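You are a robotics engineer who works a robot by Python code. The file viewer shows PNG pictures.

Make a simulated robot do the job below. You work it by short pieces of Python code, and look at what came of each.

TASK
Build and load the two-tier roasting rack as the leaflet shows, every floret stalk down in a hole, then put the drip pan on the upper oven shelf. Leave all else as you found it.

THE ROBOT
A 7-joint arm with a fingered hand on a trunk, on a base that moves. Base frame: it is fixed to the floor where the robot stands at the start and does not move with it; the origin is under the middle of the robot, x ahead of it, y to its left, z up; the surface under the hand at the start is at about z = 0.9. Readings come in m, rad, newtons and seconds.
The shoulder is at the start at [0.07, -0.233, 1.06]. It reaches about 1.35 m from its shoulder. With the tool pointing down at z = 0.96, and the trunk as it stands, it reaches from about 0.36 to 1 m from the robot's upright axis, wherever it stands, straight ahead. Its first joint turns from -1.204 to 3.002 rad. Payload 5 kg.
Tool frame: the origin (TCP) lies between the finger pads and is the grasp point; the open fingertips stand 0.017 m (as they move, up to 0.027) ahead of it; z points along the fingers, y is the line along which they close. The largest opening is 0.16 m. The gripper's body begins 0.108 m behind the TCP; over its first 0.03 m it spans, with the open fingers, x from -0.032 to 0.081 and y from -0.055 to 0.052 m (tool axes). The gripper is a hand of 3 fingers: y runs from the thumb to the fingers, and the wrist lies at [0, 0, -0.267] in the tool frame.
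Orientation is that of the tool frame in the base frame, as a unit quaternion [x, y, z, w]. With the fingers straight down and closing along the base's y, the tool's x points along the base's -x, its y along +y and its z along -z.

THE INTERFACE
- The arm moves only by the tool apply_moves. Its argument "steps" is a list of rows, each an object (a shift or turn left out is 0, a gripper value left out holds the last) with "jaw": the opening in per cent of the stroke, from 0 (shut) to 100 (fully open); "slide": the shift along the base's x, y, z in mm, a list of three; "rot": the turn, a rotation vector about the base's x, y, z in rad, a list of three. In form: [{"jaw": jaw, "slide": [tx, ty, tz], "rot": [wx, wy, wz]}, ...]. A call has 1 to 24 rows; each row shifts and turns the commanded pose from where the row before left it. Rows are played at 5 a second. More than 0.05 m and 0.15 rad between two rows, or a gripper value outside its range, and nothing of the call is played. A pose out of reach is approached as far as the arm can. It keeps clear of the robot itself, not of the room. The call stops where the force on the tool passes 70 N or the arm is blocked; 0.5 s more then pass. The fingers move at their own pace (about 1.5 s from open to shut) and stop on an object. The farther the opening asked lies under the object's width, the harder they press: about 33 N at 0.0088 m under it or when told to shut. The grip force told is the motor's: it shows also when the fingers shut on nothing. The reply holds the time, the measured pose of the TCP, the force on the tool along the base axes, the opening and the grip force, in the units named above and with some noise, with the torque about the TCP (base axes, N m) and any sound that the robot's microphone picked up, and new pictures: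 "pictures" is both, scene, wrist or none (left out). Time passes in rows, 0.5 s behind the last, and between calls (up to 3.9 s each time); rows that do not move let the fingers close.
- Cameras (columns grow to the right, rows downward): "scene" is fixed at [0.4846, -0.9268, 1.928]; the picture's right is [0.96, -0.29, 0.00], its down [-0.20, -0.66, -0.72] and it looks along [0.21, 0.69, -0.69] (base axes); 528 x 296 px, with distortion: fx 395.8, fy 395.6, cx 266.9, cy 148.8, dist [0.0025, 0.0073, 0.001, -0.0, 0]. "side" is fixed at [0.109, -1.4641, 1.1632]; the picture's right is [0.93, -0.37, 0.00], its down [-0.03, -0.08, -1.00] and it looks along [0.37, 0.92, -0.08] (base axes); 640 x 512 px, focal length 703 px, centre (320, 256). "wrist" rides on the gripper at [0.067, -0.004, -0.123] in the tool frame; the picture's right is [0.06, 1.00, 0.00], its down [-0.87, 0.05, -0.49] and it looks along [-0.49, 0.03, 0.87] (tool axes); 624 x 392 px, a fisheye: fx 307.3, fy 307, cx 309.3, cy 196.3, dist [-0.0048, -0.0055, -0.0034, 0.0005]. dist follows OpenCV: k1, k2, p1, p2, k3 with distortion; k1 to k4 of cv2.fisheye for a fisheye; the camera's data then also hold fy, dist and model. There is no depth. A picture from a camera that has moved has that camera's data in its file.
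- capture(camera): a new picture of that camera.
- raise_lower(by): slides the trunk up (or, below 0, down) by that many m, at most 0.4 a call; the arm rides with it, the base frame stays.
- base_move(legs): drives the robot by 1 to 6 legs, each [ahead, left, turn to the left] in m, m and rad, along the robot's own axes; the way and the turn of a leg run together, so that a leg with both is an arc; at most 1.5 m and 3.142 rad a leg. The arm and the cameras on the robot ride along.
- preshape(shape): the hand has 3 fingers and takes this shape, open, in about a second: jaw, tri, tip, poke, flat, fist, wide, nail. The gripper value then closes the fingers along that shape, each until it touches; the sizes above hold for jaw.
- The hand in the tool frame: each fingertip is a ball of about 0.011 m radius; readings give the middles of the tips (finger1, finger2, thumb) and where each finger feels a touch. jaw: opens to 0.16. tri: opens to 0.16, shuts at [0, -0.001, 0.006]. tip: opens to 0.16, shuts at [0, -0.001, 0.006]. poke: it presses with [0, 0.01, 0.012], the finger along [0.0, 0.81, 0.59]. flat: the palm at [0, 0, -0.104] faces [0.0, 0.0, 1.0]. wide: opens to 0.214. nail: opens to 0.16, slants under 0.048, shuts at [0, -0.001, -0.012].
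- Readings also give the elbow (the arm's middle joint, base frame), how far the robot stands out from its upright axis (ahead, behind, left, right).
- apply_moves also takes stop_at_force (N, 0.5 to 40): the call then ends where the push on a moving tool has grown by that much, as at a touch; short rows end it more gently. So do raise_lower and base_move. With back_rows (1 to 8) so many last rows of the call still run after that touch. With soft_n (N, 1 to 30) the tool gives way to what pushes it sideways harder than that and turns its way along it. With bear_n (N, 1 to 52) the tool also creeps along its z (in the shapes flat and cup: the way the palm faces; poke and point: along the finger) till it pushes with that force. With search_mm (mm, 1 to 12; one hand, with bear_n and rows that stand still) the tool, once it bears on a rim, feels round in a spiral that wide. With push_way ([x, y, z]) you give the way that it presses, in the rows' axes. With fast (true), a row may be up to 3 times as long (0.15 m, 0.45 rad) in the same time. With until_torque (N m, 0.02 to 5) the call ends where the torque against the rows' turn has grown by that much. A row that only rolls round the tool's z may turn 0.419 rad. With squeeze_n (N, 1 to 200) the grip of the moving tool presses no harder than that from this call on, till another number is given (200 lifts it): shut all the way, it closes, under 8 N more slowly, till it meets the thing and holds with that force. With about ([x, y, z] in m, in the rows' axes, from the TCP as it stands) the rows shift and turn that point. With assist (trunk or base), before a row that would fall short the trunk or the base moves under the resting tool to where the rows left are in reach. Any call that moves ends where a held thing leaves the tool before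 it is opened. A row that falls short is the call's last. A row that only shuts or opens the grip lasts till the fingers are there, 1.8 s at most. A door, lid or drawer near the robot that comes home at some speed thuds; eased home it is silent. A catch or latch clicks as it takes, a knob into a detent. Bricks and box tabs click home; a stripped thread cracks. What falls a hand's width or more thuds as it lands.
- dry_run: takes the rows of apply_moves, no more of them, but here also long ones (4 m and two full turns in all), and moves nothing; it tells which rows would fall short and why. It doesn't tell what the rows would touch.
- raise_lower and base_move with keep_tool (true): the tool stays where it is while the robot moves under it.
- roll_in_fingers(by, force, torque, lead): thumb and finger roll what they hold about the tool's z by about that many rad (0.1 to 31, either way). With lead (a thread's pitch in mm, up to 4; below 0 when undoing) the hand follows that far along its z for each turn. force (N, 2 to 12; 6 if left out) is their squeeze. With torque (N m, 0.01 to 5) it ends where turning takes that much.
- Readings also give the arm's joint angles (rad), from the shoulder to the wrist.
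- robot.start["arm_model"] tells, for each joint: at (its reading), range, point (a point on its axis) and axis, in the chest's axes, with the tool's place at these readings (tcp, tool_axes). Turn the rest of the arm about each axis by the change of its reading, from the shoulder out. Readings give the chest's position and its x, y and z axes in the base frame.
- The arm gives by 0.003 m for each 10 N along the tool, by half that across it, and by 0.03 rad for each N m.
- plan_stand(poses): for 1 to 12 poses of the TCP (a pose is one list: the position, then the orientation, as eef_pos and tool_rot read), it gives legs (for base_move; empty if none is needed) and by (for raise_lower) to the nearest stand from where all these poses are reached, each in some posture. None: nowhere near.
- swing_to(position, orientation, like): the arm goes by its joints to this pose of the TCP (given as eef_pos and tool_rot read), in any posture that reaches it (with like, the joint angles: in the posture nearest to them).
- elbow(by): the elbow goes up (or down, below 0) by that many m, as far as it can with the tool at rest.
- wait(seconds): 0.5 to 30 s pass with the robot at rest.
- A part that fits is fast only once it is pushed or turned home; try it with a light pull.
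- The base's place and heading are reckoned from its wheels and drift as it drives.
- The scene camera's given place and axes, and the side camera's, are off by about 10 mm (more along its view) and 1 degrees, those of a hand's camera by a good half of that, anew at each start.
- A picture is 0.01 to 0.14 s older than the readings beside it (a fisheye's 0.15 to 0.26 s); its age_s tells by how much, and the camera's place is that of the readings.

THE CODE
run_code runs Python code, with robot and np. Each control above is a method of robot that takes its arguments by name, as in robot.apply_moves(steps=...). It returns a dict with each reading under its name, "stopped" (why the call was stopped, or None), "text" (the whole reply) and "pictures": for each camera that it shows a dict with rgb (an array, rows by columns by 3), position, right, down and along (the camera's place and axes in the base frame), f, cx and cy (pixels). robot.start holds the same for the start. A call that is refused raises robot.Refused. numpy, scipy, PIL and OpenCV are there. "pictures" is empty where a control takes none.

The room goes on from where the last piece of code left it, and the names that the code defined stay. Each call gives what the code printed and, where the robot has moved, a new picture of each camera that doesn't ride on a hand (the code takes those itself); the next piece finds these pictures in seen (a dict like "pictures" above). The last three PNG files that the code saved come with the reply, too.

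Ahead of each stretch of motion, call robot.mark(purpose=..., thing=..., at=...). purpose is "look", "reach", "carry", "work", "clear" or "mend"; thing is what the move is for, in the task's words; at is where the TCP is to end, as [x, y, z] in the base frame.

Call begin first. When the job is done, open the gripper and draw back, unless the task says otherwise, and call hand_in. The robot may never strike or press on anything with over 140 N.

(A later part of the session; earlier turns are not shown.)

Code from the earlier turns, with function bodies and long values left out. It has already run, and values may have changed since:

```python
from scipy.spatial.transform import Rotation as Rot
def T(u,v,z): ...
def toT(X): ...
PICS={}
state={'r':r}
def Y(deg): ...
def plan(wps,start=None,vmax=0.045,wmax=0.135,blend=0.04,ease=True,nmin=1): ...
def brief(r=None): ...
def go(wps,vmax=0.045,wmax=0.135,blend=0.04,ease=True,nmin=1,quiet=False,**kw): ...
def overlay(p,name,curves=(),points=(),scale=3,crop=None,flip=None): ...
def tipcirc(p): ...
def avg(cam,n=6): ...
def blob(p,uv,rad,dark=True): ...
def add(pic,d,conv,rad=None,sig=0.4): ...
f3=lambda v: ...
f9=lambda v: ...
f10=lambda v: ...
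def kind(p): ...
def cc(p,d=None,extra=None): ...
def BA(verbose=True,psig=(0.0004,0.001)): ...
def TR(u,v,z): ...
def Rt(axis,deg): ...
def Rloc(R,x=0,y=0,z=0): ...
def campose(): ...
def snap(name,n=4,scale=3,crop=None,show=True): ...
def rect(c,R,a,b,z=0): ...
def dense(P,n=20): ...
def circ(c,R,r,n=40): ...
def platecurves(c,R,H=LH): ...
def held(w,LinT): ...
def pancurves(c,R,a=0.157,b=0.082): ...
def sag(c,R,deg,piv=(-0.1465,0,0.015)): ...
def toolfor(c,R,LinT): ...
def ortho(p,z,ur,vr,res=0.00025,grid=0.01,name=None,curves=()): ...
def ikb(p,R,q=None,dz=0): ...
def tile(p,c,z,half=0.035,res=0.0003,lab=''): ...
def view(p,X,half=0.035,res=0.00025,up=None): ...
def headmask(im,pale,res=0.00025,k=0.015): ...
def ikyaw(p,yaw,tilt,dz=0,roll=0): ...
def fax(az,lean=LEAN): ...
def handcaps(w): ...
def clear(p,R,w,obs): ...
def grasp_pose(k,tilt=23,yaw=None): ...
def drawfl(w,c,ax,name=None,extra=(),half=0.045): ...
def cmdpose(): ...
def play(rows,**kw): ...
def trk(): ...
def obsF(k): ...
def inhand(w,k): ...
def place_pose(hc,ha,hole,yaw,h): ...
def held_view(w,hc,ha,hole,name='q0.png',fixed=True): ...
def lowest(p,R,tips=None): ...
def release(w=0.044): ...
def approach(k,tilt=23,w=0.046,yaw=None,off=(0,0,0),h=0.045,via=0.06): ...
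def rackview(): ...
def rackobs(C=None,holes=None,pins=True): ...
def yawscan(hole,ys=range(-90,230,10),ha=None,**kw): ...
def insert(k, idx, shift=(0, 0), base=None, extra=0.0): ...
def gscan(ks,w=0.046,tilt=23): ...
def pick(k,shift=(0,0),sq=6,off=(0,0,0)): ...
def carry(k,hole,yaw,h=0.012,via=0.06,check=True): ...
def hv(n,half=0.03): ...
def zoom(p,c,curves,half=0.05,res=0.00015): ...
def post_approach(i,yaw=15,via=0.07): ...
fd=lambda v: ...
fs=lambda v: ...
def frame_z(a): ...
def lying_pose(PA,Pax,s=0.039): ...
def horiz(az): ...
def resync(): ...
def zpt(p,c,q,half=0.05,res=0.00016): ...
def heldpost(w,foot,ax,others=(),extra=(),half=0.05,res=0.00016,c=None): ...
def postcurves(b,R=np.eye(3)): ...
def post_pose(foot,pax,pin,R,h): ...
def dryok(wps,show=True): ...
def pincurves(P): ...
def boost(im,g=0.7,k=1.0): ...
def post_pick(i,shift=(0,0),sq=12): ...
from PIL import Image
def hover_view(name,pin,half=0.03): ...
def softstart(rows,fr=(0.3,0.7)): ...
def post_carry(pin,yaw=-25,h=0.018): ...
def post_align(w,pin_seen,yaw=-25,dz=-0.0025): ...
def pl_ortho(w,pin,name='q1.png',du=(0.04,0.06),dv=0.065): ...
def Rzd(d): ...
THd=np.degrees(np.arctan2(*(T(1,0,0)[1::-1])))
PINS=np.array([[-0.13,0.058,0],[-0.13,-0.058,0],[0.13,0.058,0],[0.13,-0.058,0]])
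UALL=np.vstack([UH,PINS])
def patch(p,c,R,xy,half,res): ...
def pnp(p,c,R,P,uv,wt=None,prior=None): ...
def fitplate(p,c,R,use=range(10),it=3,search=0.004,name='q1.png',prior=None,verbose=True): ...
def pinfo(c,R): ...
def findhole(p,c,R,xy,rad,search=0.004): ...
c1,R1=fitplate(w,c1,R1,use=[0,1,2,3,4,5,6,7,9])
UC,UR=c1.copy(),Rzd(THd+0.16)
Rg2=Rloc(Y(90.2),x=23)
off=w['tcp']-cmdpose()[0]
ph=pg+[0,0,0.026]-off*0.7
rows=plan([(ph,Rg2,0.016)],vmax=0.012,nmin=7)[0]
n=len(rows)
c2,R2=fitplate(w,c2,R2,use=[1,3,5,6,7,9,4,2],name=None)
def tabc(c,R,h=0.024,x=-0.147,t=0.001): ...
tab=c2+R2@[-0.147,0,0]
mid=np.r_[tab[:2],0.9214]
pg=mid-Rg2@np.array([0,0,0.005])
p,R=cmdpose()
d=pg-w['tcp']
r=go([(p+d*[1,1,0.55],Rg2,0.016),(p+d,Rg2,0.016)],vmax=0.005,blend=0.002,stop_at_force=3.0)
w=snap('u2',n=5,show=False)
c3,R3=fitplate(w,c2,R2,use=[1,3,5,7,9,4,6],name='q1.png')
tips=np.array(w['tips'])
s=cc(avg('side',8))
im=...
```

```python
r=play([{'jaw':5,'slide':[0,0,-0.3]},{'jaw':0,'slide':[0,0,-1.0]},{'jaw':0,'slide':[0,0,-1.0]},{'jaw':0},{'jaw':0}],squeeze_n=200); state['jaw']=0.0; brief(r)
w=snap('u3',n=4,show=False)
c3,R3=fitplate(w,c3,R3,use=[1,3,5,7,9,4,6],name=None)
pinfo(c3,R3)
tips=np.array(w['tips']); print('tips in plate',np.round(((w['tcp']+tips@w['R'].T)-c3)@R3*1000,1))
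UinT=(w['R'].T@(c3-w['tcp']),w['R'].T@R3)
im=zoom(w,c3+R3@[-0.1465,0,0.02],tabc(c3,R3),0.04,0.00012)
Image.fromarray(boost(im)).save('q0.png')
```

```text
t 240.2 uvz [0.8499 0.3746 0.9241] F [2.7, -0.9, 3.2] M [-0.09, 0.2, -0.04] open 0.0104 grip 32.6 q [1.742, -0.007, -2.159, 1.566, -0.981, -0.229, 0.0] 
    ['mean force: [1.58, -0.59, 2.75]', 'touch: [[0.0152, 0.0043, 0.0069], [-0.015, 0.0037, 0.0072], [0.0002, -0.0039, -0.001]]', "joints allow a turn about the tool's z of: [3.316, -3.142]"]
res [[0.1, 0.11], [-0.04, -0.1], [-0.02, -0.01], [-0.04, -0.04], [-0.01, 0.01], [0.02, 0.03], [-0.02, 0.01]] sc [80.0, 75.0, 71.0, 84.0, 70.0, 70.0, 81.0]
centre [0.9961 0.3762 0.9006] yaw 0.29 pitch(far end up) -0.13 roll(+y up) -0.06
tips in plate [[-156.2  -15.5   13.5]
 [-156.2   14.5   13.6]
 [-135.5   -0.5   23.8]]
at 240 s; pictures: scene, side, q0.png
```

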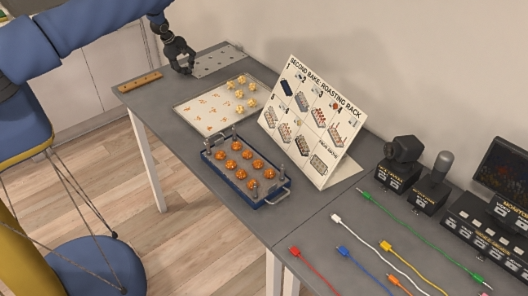

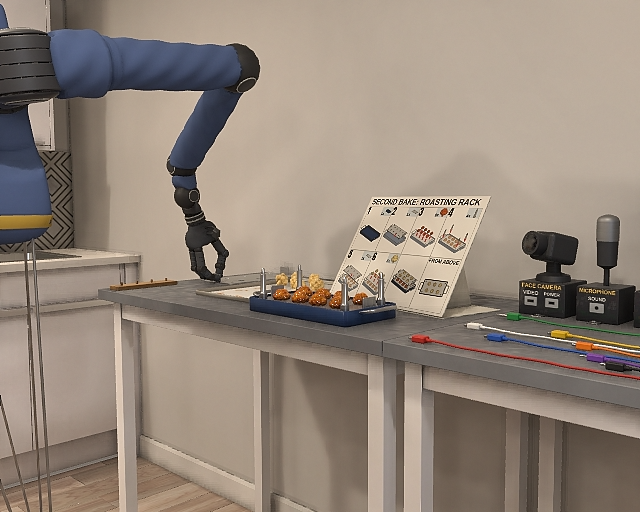

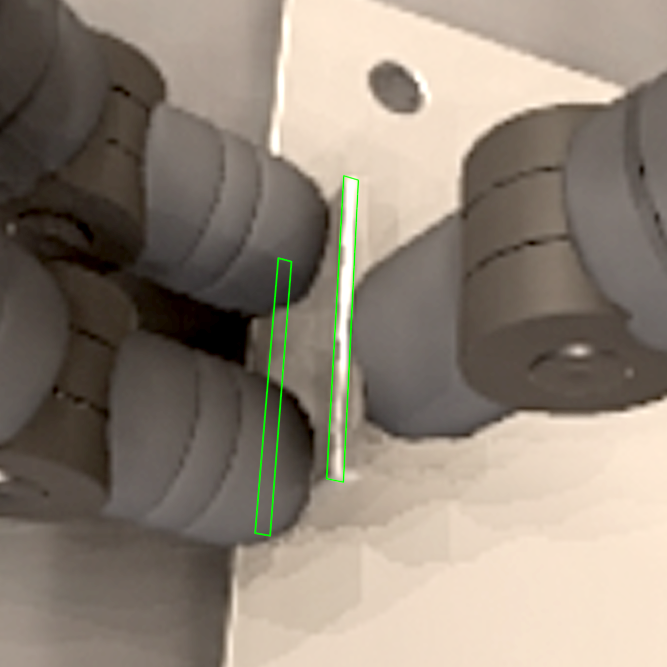

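```python
r=play([{'jaw':4},{'jaw':4,'slide':[0,0,-1.0]},{'jaw':4}]); state['jaw']=0.0064; brief(r)
w=snap('u4',n=4,show=False)
c3,R3=fitplate(w,c3,R3,use=[1,3,5,7,9,4,6],name=None)
pinfo(c3,R3)
tips=np.array(w['tips']); print('tips in plate',np.round(((w['tcp']+tips@w['R'].T)-c3)@R3*1000,1))
```

```text
t 241.3 uvz [0.8483 0.3752 0.9235] F [-1.6, -1.2, 5.1] M [-0.06, 0.08, -0.05] open 0.0088 grip 11.3 q [1.742, -0.007, -2.159, 1.567, -0.981, -0.232, 0.002] 
    ['touch: [[0.0152, 0.0025, 0.0077], [-0.0143, 0.0038, 0.0082], [-0.0003, -0.0042, -0.0001]]', "joints allow a turn about the tool's z of: [3.316, -3.142]"]
res [[0.11, 0.12], [-0.05, -0.06], [-0.04, -0.04], [-0.04, -0.05], [0.02, 0.02], [0.03, 0.02], [-0.02, -0.0]] sc [80.0, 75.0, 71.0, 83.0, 69.0, 71.0, 81.0]
centre [0.9962 0.3767 0.9016] yaw 0.29 pitch(far end up) -0.08 roll(+y up) 0.05
tips in plate [[-156.8  -15.2   12.8]
 [-156.8   14.6   13.6]
 [-134.9    0.2   23.6]]
at 241 s; pictures: scene, side
```

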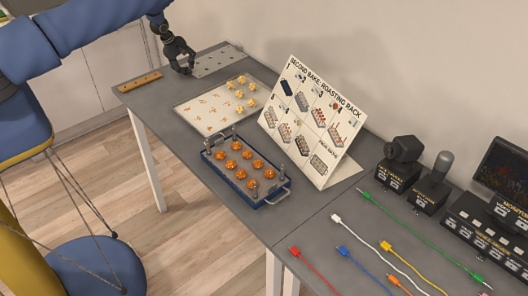

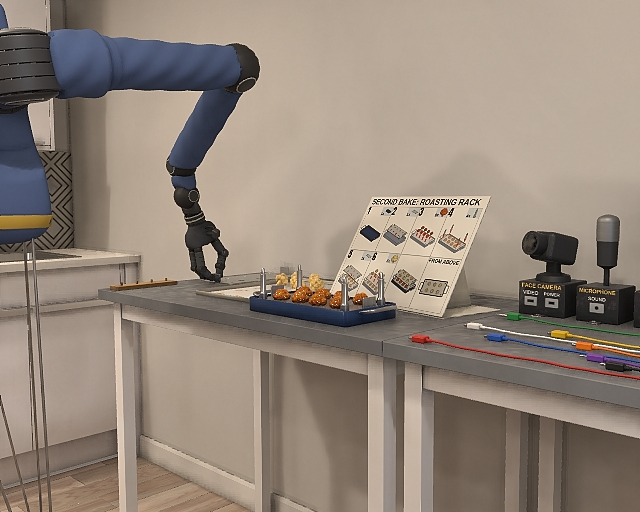

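```python
r=play([{'jaw':7.5,'slide':[0,0,0.3]},{'jaw':7.5}]); state['jaw']=0.012; brief(r)
w=snap('u5',n=4,show=False)
c3,R3=fitplate(w,c3,R3,use=[1,3,5,7,9,4,6],name=None)
pinfo(c3,R3)
tips=np.array(w['tips']); print('tips in plate',np.round(((w['tcp']+tips@w['R'].T)-c3)@R3*1000,1))
```

```text
t 242.8 uvz [0.8485 0.3743 0.9225] F [-1.3, -1.0, 0.7] M [-0.01, 0.02, -0.02] open 0.0104 grip 0.1 q [1.74, -0.005, -2.159, 1.569, -0.979, -0.237, 0.002] 
    ['touch: [[0.0154, 0.0042, 0.0085], [-0.0149, 0.0043, 0.0094], -]', "joints allow a turn about the tool's z of: [3.316, -3.142]"]
res [[0.08, 0.08], [-0.01, -0.06], [-0.04, -0.02], [-0.05, -0.03], [0.03, 0.05], [-0.02, -0.03], [0.01, 0.02]] sc [81.0, 74.0, 71.0, 84.0, 69.0, 69.0, 80.0]
centre [0.9973 0.3762 0.9004] yaw 0.34 pitch(far end up) -0.10 roll(+y up) -0.04
tips in plate [[-158.   -15.2   10.9]
 [-158.3   14.3   11.5]
 [-133.2   -0.6   21.8]]
at 243 s; pictures: scene, side
```

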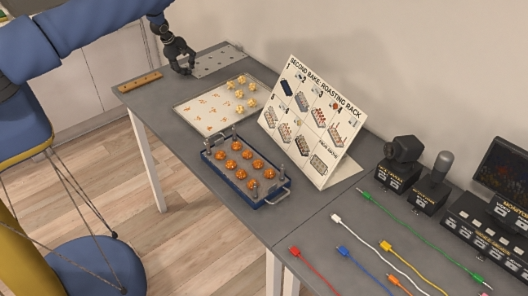

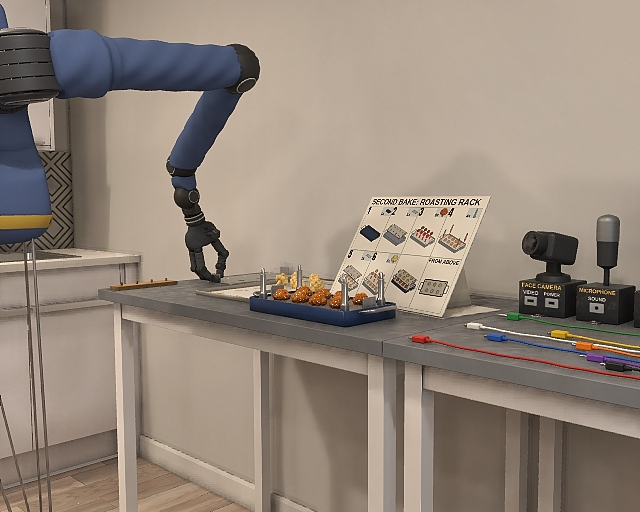

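```python
r=play([{'jaw':7.5,'slide':[0,0,-1.7]},{'jaw':7.5},{'jaw':7.5},{'jaw':0},{'jaw':0}]); state['jaw']=0.0; brief(r)
w=snap('u6',n=4,show=False)
c3,R3=fitplate(w,c3,R3,use=[1,3,5,7,9,4,6],name=None)
pinfo(c3,R3)
tips=np.array(w['tips']); print('tips in plate',np.round(((w['tcp']+tips@w['R'].T)-c3)@R3*1000,1))
UinT=(w['R'].T@(c3-w['tcp']),w['R'].T@R3)
# carry path clearance
def leafclear(c,R):
    g=np.array([[x,y,0] for x in np.linspace(-.15,.15,13) for y in (-.075,0,.075)])
    P=np.array([toT(c+R@q) for q in g])
    ul=0.768+(P[:,2]-0.9)*(0.916-0.768)/0.27
    du=ul-P[:,0]; dv=P[:,1]+0.07
    return np.min(np.where(du>0,np.where(dv>0,np.hypot(du,dv),du),dv)), P[:,0].max()
```

```text
t 244.5 uvz [0.8494 0.3729 0.9203] F [1.8, -0.6, 0.9] M [-0.18, 0.41, 0.03] open 0.0061 grip 33.8 q [1.737, -0.005, -2.157, 1.56, -0.981, -0.22, -0.007] 
    ['mean force: [0.29, -0.29, 0.84]', 'touch: [[0.0136, 0.0092, 0.0167], [-0.0151, 0.0092, 0.0153], [0.0004, -0.003, 0.0011]]', "joints allow a turn about the tool's z of: [3.316, -3.142]"]
res [[0.09, 0.1], [0.0, -0.01], [-0.0, -0.01], [-0.04, -0.07], [-0.05, -0.03], [0.03, 0.02], [-0.03, 0.01]] sc [81.0, 74.0, 70.0, 84.0, 68.0, 71.0, 79.0]
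centre [0.9973 0.3755 0.9007] yaw 0.21 pitch(far end up) -0.58 roll(+y up) 0.07
tips in plate [[-157.3  -16.     9.1]
 [-156.2   13.9    8. ]
 [-135.7   -1.1   18.1]]
at 244 s; pictures: scene, side
```

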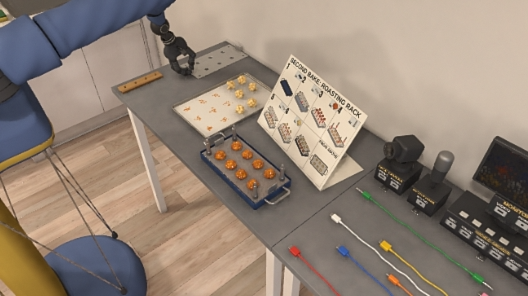

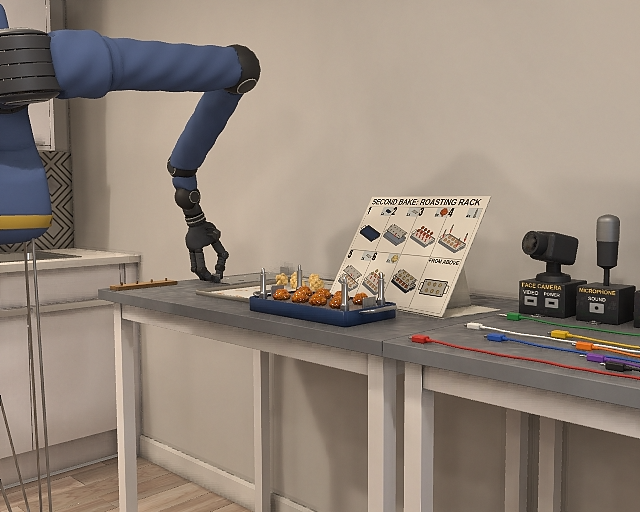

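```python
def plate_pose(tabp,yaw,pitch=0,roll=0):
    R=Rzd(THd+yaw)@Rot.from_euler('y',-pitch,degrees=True).as_matrix()@Rot.from_euler('x',roll,degrees=True).as_matrix()
    return tabp+R@[0.147,0,0],R
def tool_of(c,R,inT):
    Rt_=R@inT[1].T
    return c-Rt_@inT[0],Rt_
RC=T(0.6389,-0.2827,0.988); RY=-91.2; RR=Rzd(THd+RY)
tabF=RC+RR@[-0.147,0,0]; print(toT(tabF))
spec=[(T(0.842,0.375,0.935),0.2,1.5),(T(0.78,0.36,1.025),-12,2),(T(0.665,0.26,1.04),-50,2),(T(0.63,0.08,1.04),-84,2),(tabF*[1,1,0]+T(0,0.04,1.038),RY,2),(tabF*[1,1,0]+[0,0,1.02],RY,2)]
wps=[tool_of(*plate_pose(*s_),UinT)+(0.0,) for s_ in spec]
rows,end=plan(wps,vmax=0.04,wmax=0.125,blend=0.04)[:2]
rows=softstart(rows,(0.35,0.65))
p,R=cmdpose(); print(len(rows))
for x in rows:
    p=p+np.array(x['slide'])/1000; R=Rot.from_rotvec(x['rot']).as_matrix()@R
    c=p+R@UinT[0]; Rp_=R@UinT[1]
    print(np.round(toT(p),3),np.round(leafclear(c,Rp_),3),np.round(np.linalg.norm(x['slide']),0),np.round(np.linalg.norm(x['rot']),3))
print(dryok(wps))
```

```text
[ 0.642  -0.1357  0.988 ]
22
[0.849 0.375 0.927] [0.371 1.147] 7.0 0.005
[0.844 0.375 0.941] [0.37  1.143] 14.0 0.009
[0.826 0.371 0.974] [0.352 1.127] 38.0 0.053
[0.804 0.365 1.006] [0.325 1.109] 39.0 0.075
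[0.782 0.358 1.032] [0.294 1.089] 35.0 0.084
[0.761 0.344 1.045] [0.252 1.068] 28.0 0.106
[0.74  0.326 1.048] [0.204 1.042] 28.0 0.121
[0.719 0.308 1.05 ] [0.158 1.012] 28.0 0.122
[0.698 0.29  1.053] [0.115 0.978] 28.0 0.122
[0.677 0.271 1.056] [0.078 0.939] 28.0 0.122
[0.662 0.244 1.057] [0.074 0.903] 30.0 0.122
[0.654 0.209 1.058] [0.051 0.87 ] 36.0 0.122
[0.647 0.173 1.058] [0.016 0.835] 37.0 0.122
[0.64  0.136 1.058] [0.054 0.797] 37.0 0.122
[0.633 0.099 1.058] [0.092 0.759] 37.0 0.115
[0.631 0.061 1.057] [0.115 0.735] 38.0 0.074
[0.633 0.023 1.057] [0.123 0.728] 39.0 0.034
[ 0.636 -0.016  1.056] [0.128 0.722] 39.0 0.028
[ 0.638 -0.055  1.056] [0.13  0.716] 39.0 0.028
[ 0.641 -0.093  1.054] [0.126 0.717] 39.0 0.024
[ 0.641 -0.122  1.043] [0.12  0.717] 31.0 0.004
[ 0.641 -0.135  1.038] [0.117 0.717] 14.0 0.0
True
at 244 s; pictures: scene, side
```

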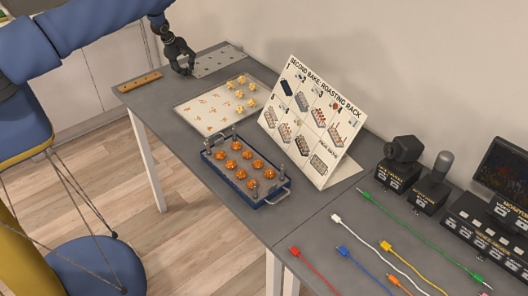

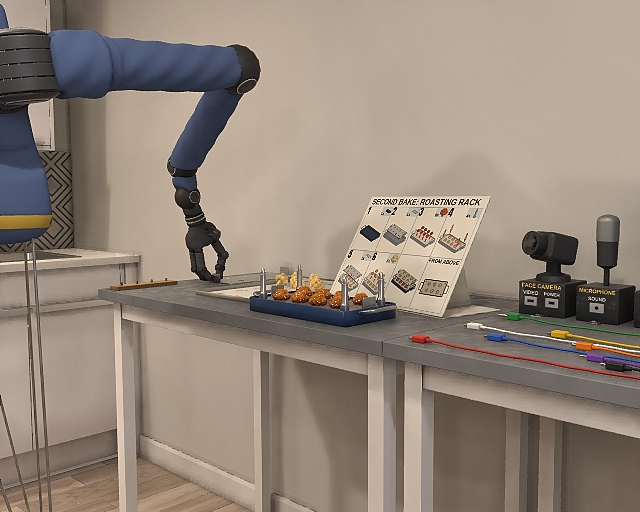

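```python
spec=[(T(0.842,0.375,0.935),0.2,1.5),(T(0.78,0.365,1.025),-12,2),(T(0.65,0.30,1.04),-52,2),(T(0.615,0.12,1.04),-86,2),(tabF*[1,1,0]+T(0,0.04,1.038),RY,2),(tabF*[1,1,0]+[0,0,1.022],RY,2)]
wps=[tool_of(*plate_pose(*s_),UinT)+(0.0,) for s_ in spec]
robot.mark(purpose='carry',thing='upper plate',at=list(tool_of(RC,RR,UinT)[0]))
r=go(wps[:1],vmax=0.014)
def inhand(name,inT,use=(1,3,5,7,9,4,6),n=2,search=0.005,fig='q1.png'):
    w=snap(name,n=n,show=False)
    c,R=w['tcp']+w['R']@inT[0],w['R']@inT[1]
    c,R=fitplate(w,c,R,use=list(use),name=fig,search=search)
    pinfo(c,R)
    tips=np.array(w['tips']); print('tips in plate',np.round(((w['tcp']+tips@w['R'].T)-c)@R*1000,1).tolist())
    new=(w['R'].T@(c-w['tcp']),w['R'].T@R)
    print('in-hand turn deg',np.round(np.degrees(Rot.from_matrix(inT[1].T@new[1]).as_rotvec()),2))
    return w,c,R,new
w,c,Rp_,U2=inhand('u7',UinT)
dsag=np.degrees(Rot.from_matrix(UinT[1].T@U2[1]).as_rotvec())
if np.abs(dsag).max()<2.5 and np.linalg.norm(U2[0]-UinT[0])<0.008:
    wps=[tool_of(*plate_pose(s_[0],s_[1],1.6),U2)+(0.0,) for s_ in spec[1:]]
    rows,end=plan(wps,vmax=0.04,wmax=0.125,blend=0.04)[:2]
    p,R=cmdpose(); cl=[]
    for x in rows:
        p=p+np.array(x['slide'])/1000; R=Rot.from_rotvec(x['rot']).as_matrix()@R
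        cl.append(leafclear(p+R@U2[0],R@U2[1])[0])
    print(len(rows),min(cl))
    if min(cl)>0.03:
        r=play(rows); brief(r)
        w,c,Rp_,U3=inhand('u8',U2,n=3)
        Image.fromarray(np.clip(w['rgb'][::-1,::-1],0,255).astype(np.uint8)).resize((1248,784)).save('q0.png')
```

```text
t 245.9 uvz [0.8388 0.3734 0.9548] F [-0.4, 0.5, -3.3] M [-0.23, 0.47, -0.02] open 0.006 grip 33.0 q [1.778, 0.01, -2.131, 1.627, -1.016, -0.246, 0.04] 
    ['touch: [[0.0143, 0.0087, 0.016], [-0.0164, 0.0092, 0.0144], [-0.0006, -0.0029, 0.0009]]', "joints allow a turn about the tool's z of: [3.142, -3.316]"]
    err mm [-2.1 -0.7  2.2] deg [ 0.11  0.45 -0.22] rows 4
res [[-0.23, 0.15], [-0.18, -0.05], [0.01, -0.16], [0.12, 0.03], [0.39, -0.05], [-0.11, 0.29], [0.1, -0.18]] sc [79.0, 65.0, 58.0, 84.0, 66.0, 61.0, 79.0]
centre [0.9877 0.3751 0.9382] yaw -0.04 pitch(far end up) 1.19 roll(+y up) 0.52
tips in plate [[-157.8, -15.7, 9.4], [-158.4, 13.8, 8.9], [-136.0, -1.0, 19.3]]
in-hand turn deg [ 0.34  0.05 -0.04]
21 0.05367759135954448
t 250.8 uvz [ 0.6407 -0.134   1.0413] F [-0.3, 0.5, -3.7] M [0.46, 0.21, 0.01] open 0.0054 grip 32.8 q [2.108, 0.565, -2.442, 2.147, -1.293, 0.035, 1.419] 
    ['touch: [[0.0142, 0.0089, 0.0162], [-0.0163, 0.0086, 0.0147], [-0.0003, -0.003, 0.0004]]', "joints allow a turn about the tool's z of: [1.571, -4.363]"]
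res [[0.22, 0.61], [-0.02, 0.08], [-0.0, 0.16], [-0.02, -0.38], [-0.07, -0.09], [0.01, -0.26], [-0.1, 0.01]] sc [73.0, 60.0, 61.0, 63.0, 67.0, 66.0, 81.0]
centre [ 0.6368 -0.2822  1.027 ] yaw -91.90 pitch(far end up) 1.73 roll(+y up) -0.35
tips in plate [[-156.8, -16.6, 9.2], [-158.4, 13.0, 8.8], [-135.9, -1.8, 18.8]]
in-hand turn deg [-0.69 -0.62 -0.26]
at 251 s; pictures: scene, side, q1.png, q0.png
```

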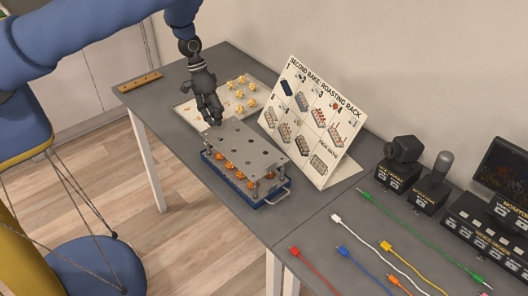

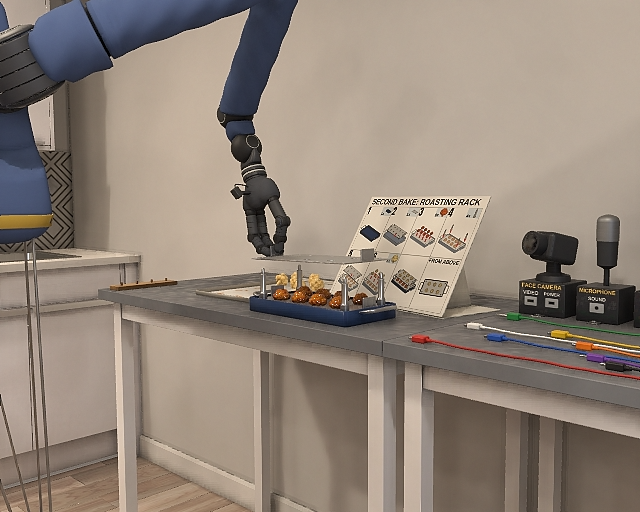

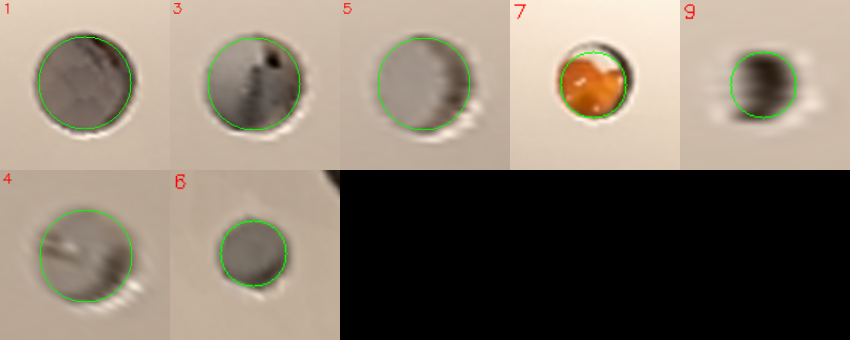

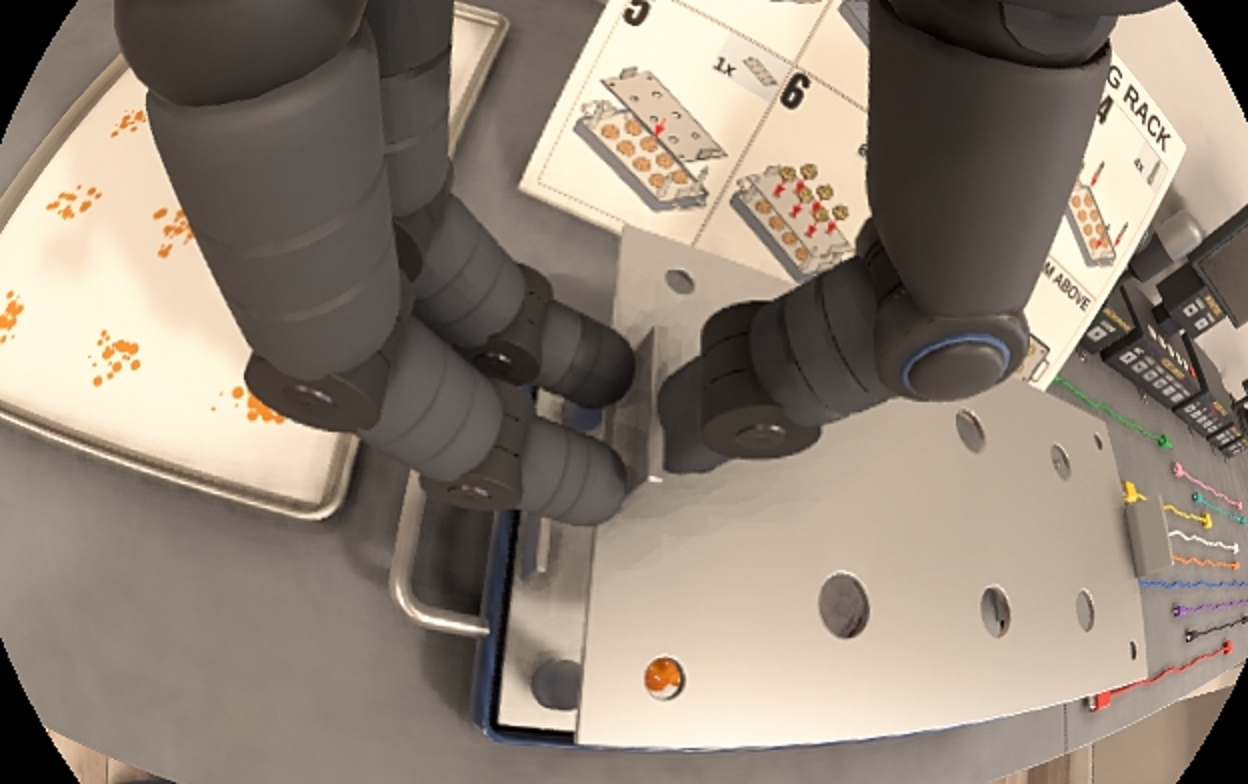

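```python
w=snap('u9',n=8,show=False)
c,Rp_=fitplate(w,w['tcp']+w['R']@U3[0],w['R']@U3[1],use=[1,3,5,9,4,6,2,8],name='q1.png',search=0.003)
pinfo(c,Rp_)
def upcurves(c,R,z=0.0015):
    t=c+R@[0,0,z]
    return [dense(rect(t,R,0.15,0.075))]+[circ(t+R@h,R,r_) for h,r_ in zip(UALL,np.r_[[0.0095]*6,[0.005]*4])]+[dense(rect(c+R@[sx*0.147,0,0],R,0.001,0.02,0.024)) for sx in (-1,1)]
def rackcurves(RC,RR):
    b=RC*[1,1,0]+[0,0,0.9285]
    cs=[dense(rect(b,RR,0.15,0.075))]
    for q in PINS: cs+=postcurves(b+RR@q)
    return cs
s=cc(avg('side',10)); sc=cc(avg('scene',10))
cur=upcurves(c,Rp_)+rackcurves(RC,RR)
a=zoom(w,RC+RR@[-0.13,-0.058,-0.02],cur,0.06,0.00016)
b=zoom(w,c+Rp_@[0.12,-0.0,0.0],cur,0.09,0.00024)
Image.fromarray(boost(np.hstack([a,b]))).save('q0.png')
a=zoom(s,RC+[0,0,0.0],[],0.17,0.00022)[450:1050]; b=zoom(s,RC+[0,0,0.0],cur,0.17,0.00022)[450:1050]
Image.fromarray(np.vstack([a,b])).save('q2.png')
```

```text
res [[0.13, 0.1], [-0.09, -0.1], [-0.01, 0.16], [-0.0, -0.0], [-0.09, -0.15], [-0.01, 0.05], [-0.11, -0.3], [0.2, 0.24]] sc [73.0, 60.0, 61.0, 67.0, 66.0, 81.0, 70.0, 67.0]
centre [ 0.6367 -0.282   1.0272] yaw -91.77 pitch(far end up) 1.68 roll(+y up) -0.18
at 251 s; pictures: q1.png, q0.png, q2.png
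```

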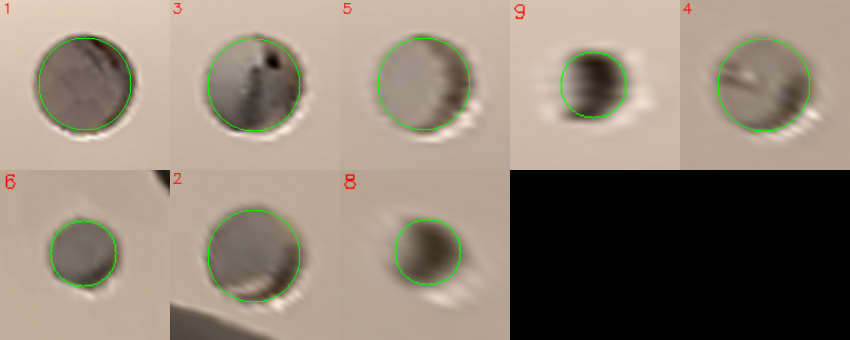

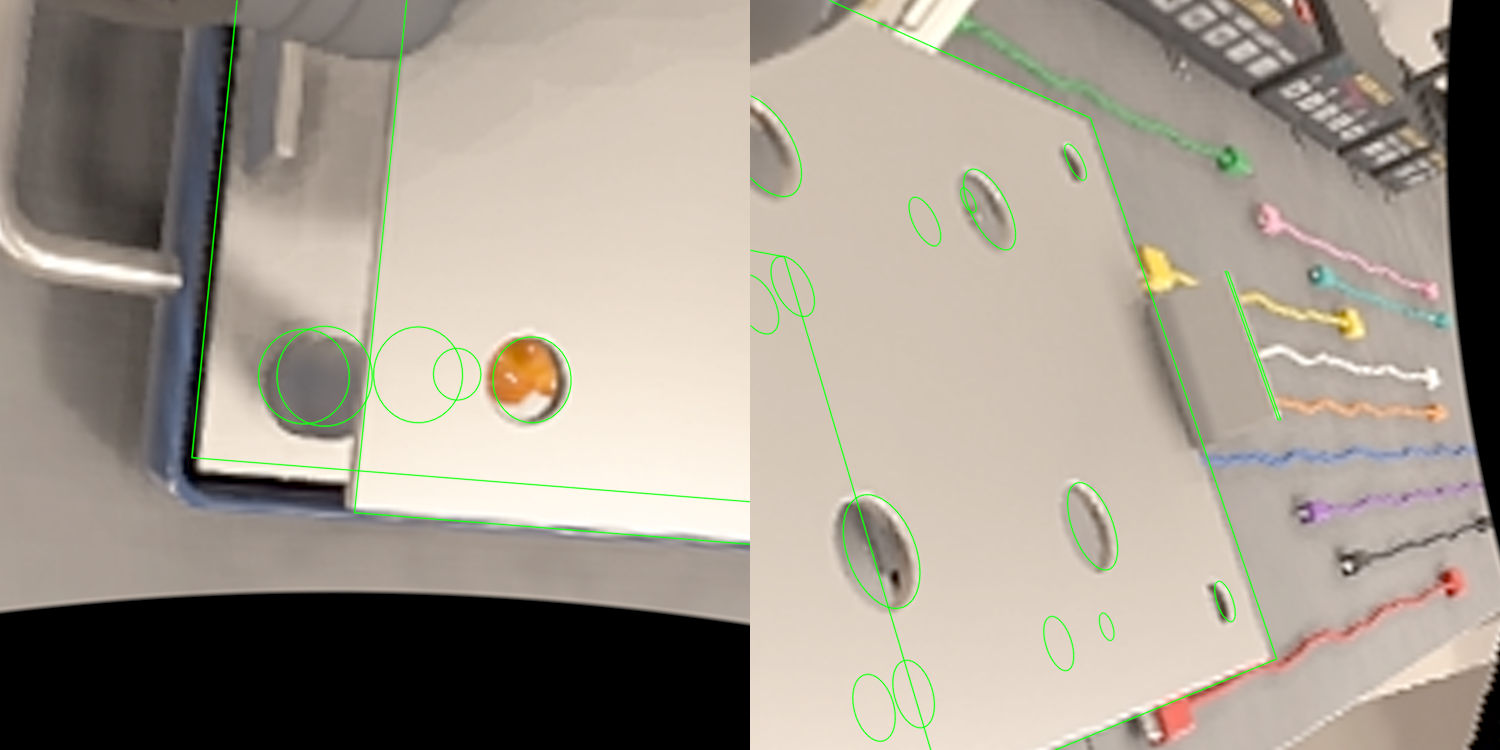

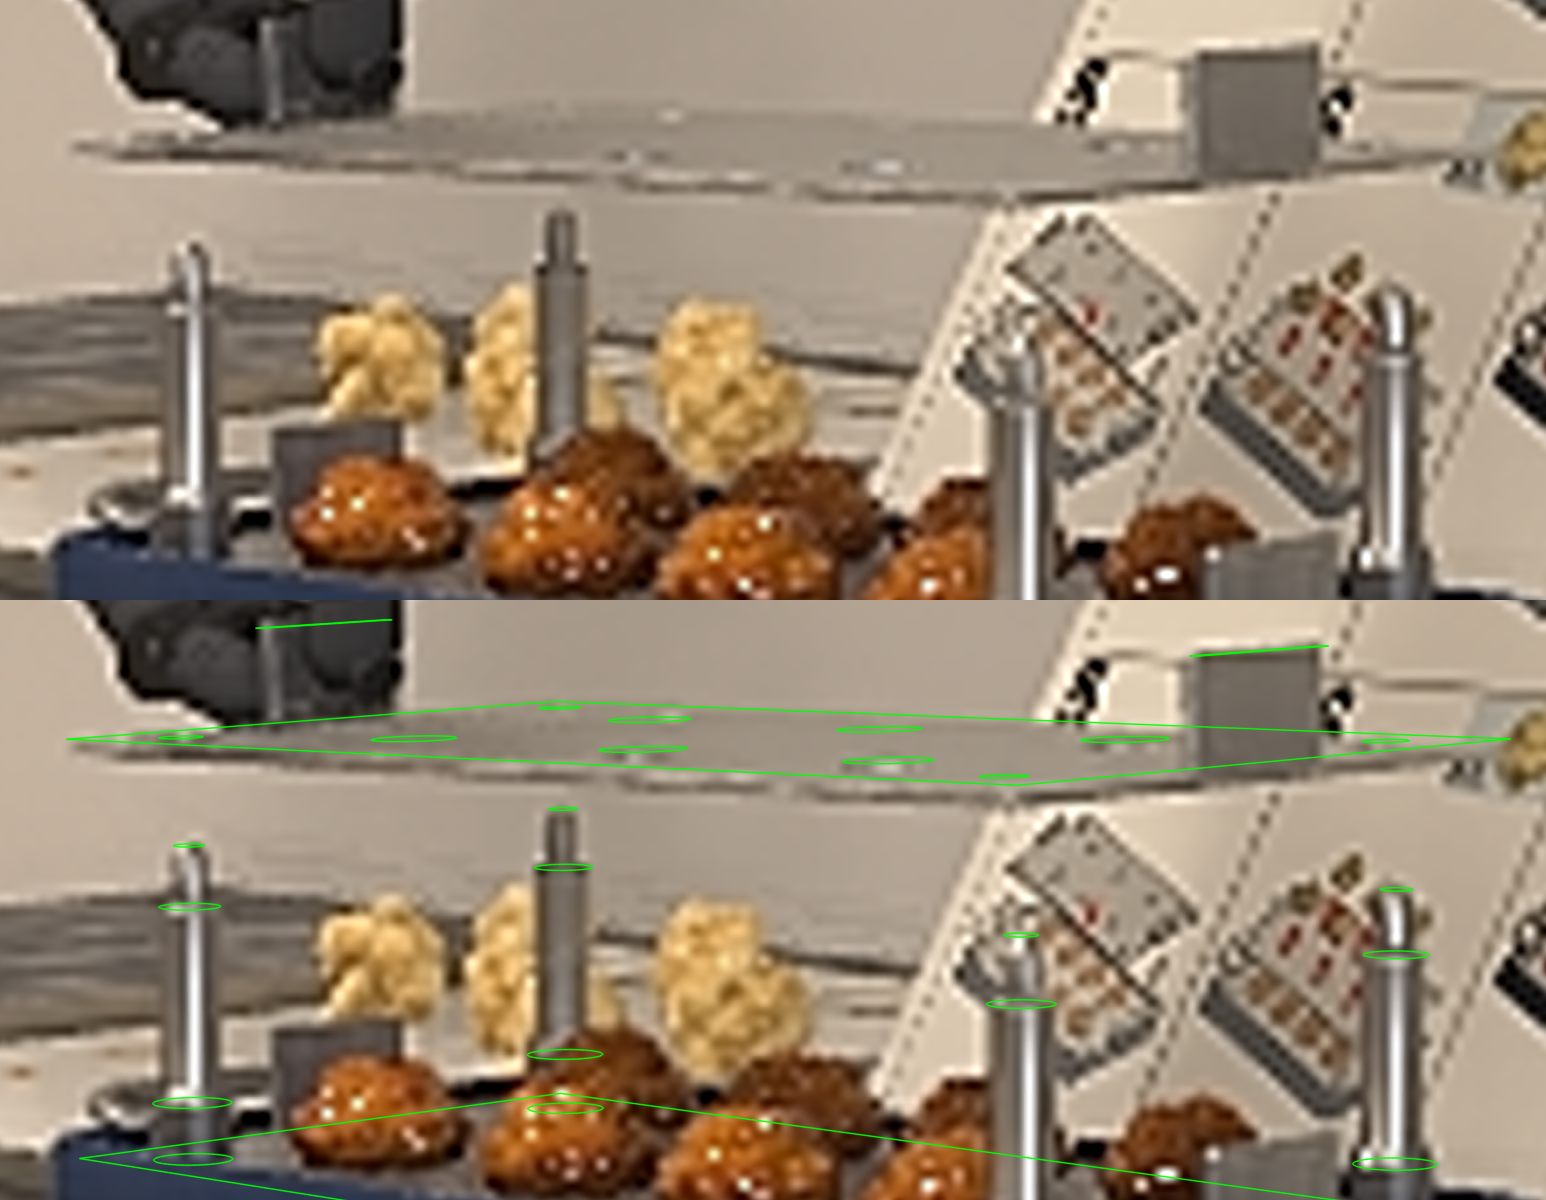

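```python
RCw=RC+T(-0.0021,-0.0015,0)
cur=upcurves(c,Rp_)+rackcurves(RCw,RR)
b=RCw*[1,1,0]+[0,0,0.9285]
t2=b+RR@PINS[2]+[0,0,0.068]
ims=[np.vstack([zoom(w,t2,[],0.02,0.00008),zoom(w,t2,cur,0.02,0.00008)])]
t=b+RR@PINS[0]+[0,0,0.0]
ims+=[np.vstack([zoom(w,t,[],0.025,0.0001),zoom(w,t,cur,0.025,0.0001)])]
t=b+RR@PINS[1]+[0,0,0.0]
ims+=[np.vstack([zoom(w,t,[],0.025,0.0001),zoom(w,t,cur,0.025,0.0001)])]
Image.fromarray(boost(np.hstack(ims),0.9,1.5)).save('q0.png')
a=zoom(sc,RC+[0,0,0.0],[],0.19,0.0005); b_=zoom(sc,RC+[0,0,0.0],upcurves(c,Rp_)+rackcurves(RC,RR),0.19,0.0005)
Image.fromarray(np.hstack([a,b_])).save('q2.png')
```

```text
at 251 s; pictures: q0.png, q2.png
```

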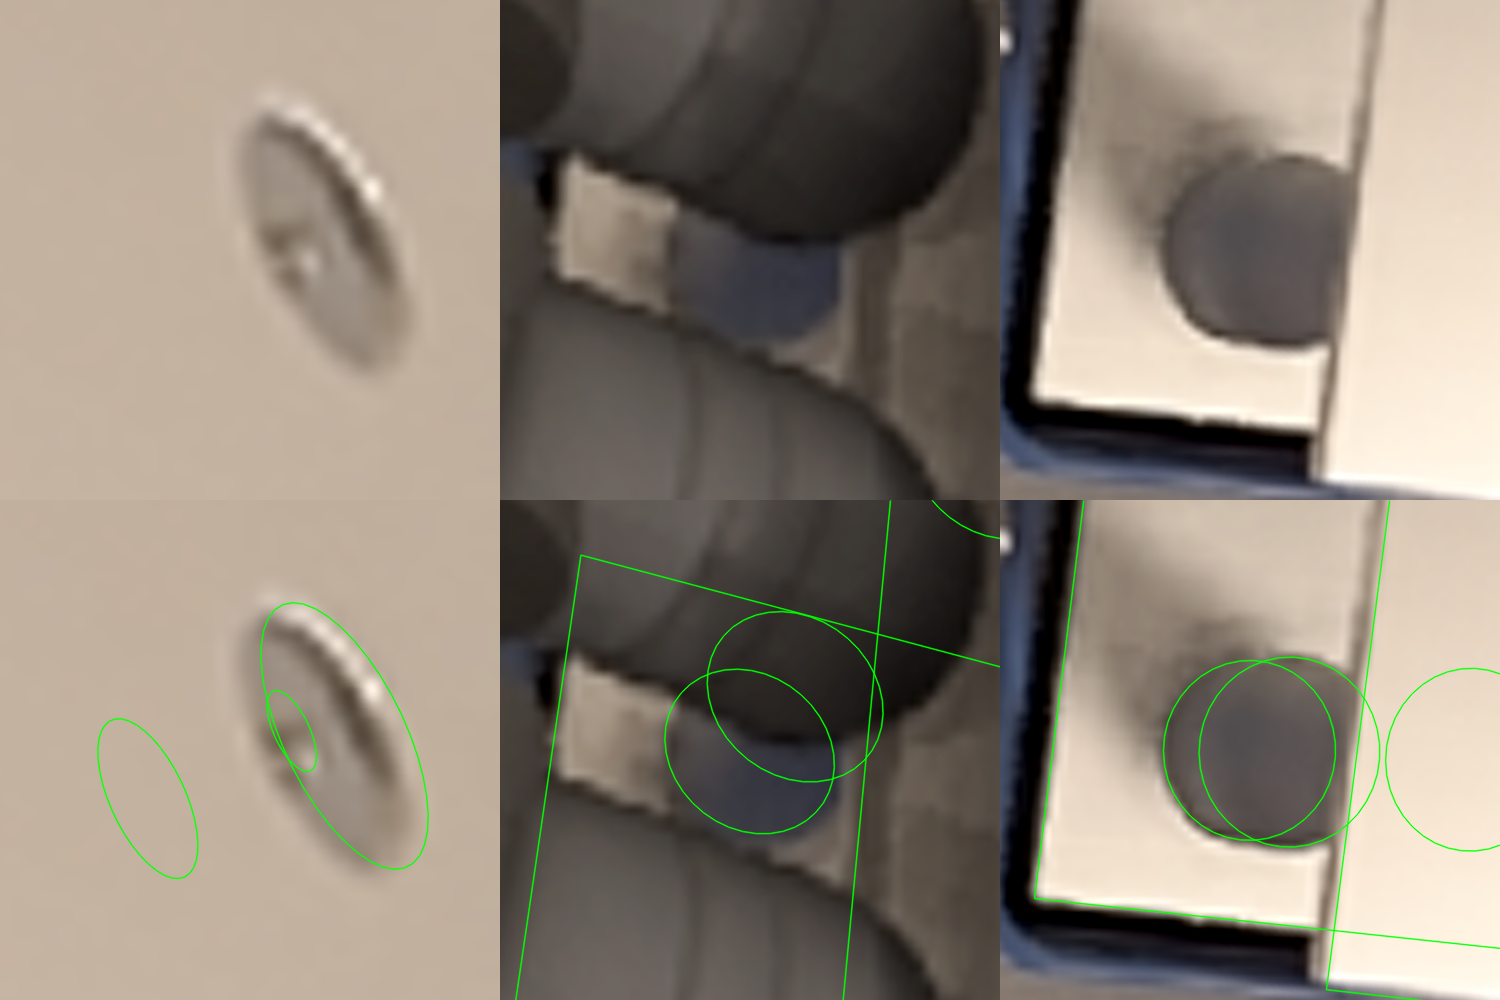

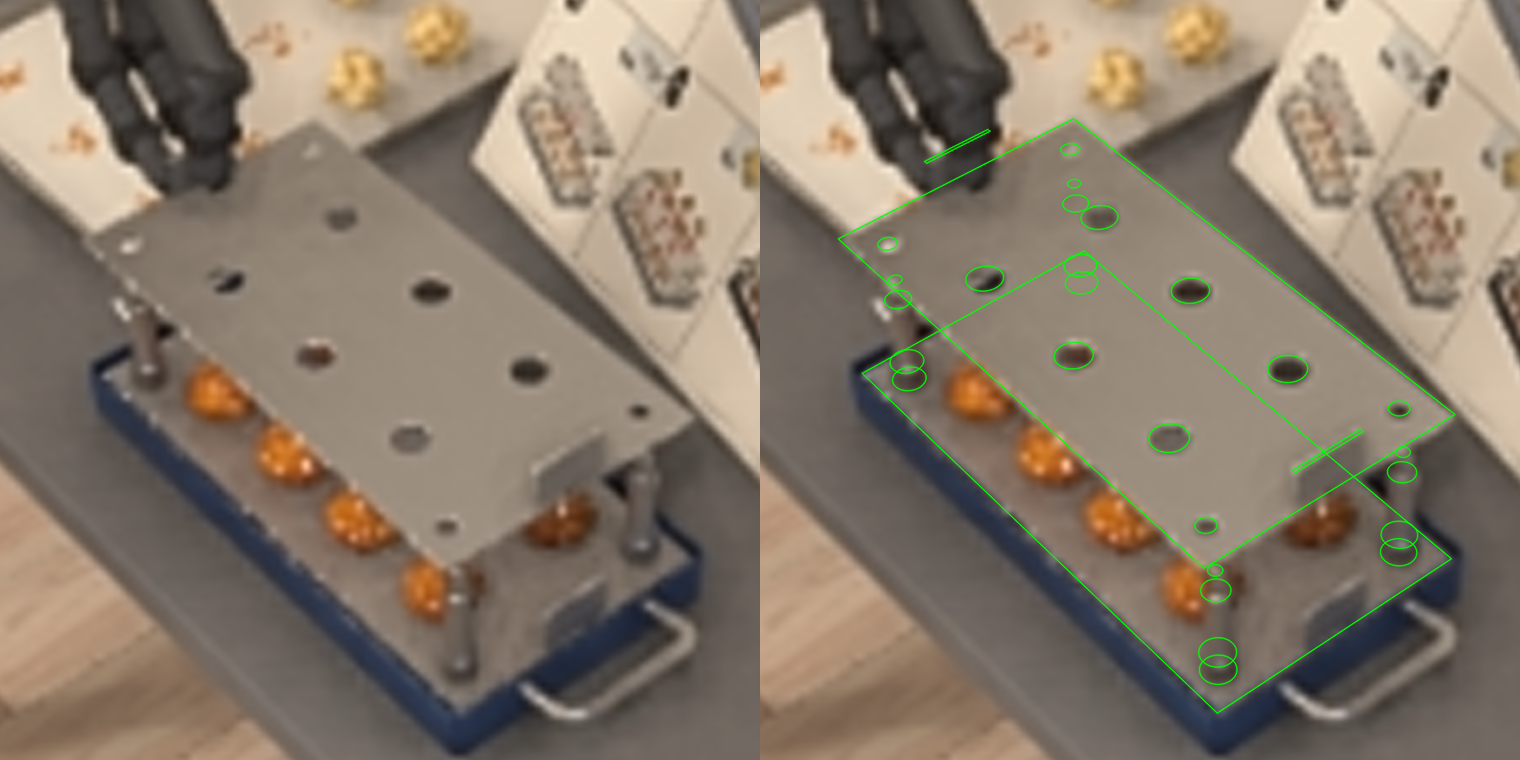

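```python
def plate_move(c,R,c2,R2,**kw):
    # rigid correction measured in a picture, applied to the commanded pose
    p,Rc=cmdpose(); D=R2@R.T
    return go([(c2+D@(w['tcp']-c)+(p-w['tcp']),D@Rc,0.0)],**kw)
tabn=c+Rp_@[-0.147,0,0]
c2,R2=plate_pose((tabn+T(-0.0013,-0.003,0))*[1,1,0]+[0,0,1.006],-91.77+0.45,0.0,0.0)
r=plate_move(c,Rp_,c2,R2,vmax=0.006,wmax=0.01)
w=snap('u10',n=8,show=False)
U3=(PICS['u9']['R'].T@(c-PICS['u9']['tcp']),PICS['u9']['R'].T@Rp_)
c,Rp_=fitplate(w,w['tcp']+w['R']@U3[0],w['R']@U3[1],use=[1,3,5,9,4,6,2,8,7],name='q1.png',search=0.003)
pinfo(c,Rp_)
s=cc(avg('side',10)); sc=cc(avg('scene',10))
def up_views(RCw,RRw):
    cur=upcurves(c,Rp_,0.0)+rackcurves(RCw,RRw)
    ims=[]
    for i in (1,0,3,2):
        t=c+Rp_@PINS[i]
        ims.append(np.vstack([zoom(w,t,[],0.018,0.0001),zoom(w,t,cur,0.018,0.0001)]))
    Image.fromarray(boost(np.hstack(ims),0.9,1.5)).save('q0.png')
    cur=upcurves(c,Rp_,0.0)+rackcurves(RC,RR)
    a=zoom(s,RC+[0,0,0.0],[],0.17,0.00022)[500:1100]; b=zoom(s,RC+[0,0,0.0],cur,0.17,0.00022)[500:1100]
    Image.fromarray(np.vstack([a,b])).save('q2.png')
up_views(RCw,RR)
```

```text
t 252.1 uvz [ 0.6379 -0.1379  1.0228] F [0.7, -0.7, -3.8] M [0.51, 0.22, 0.01] open 0.0054 grip 32.7 q [2.084, 0.588, -2.449, 2.149, -1.271, 0.0, 1.401] 
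    ['touch: [[0.0133, 0.0092, 0.0167], [-0.016, 0.0093, 0.0148], [0.0004, -0.0031, 0.0008]]', "joints allow a turn about the tool's z of: [1.571, -4.363]"]
    err mm [-1.9 -0.1 -1. ] deg [ 0.09 -0.14 -0.48] rows 5
res [[-0.04, 1.13], [-0.08, 0.39], [-0.07, 0.17], [0.01, -0.15], [-0.11, -0.18], [-0.59, -0.17], [0.14, 0.18], [0.19, -0.12], [0.47, -1.25]] sc [72.0, 68.0, 61.0, 65.0, 59.0, 79.0, 70.0, 63.0, 43.0]
centre [ 0.6362 -0.2876  1.0062] yaw -91.45 pitch(far end up) 0.55 roll(+y up) -0.32
at 252 s; pictures: scene, side, q1.png, q0.png, q2.png
```

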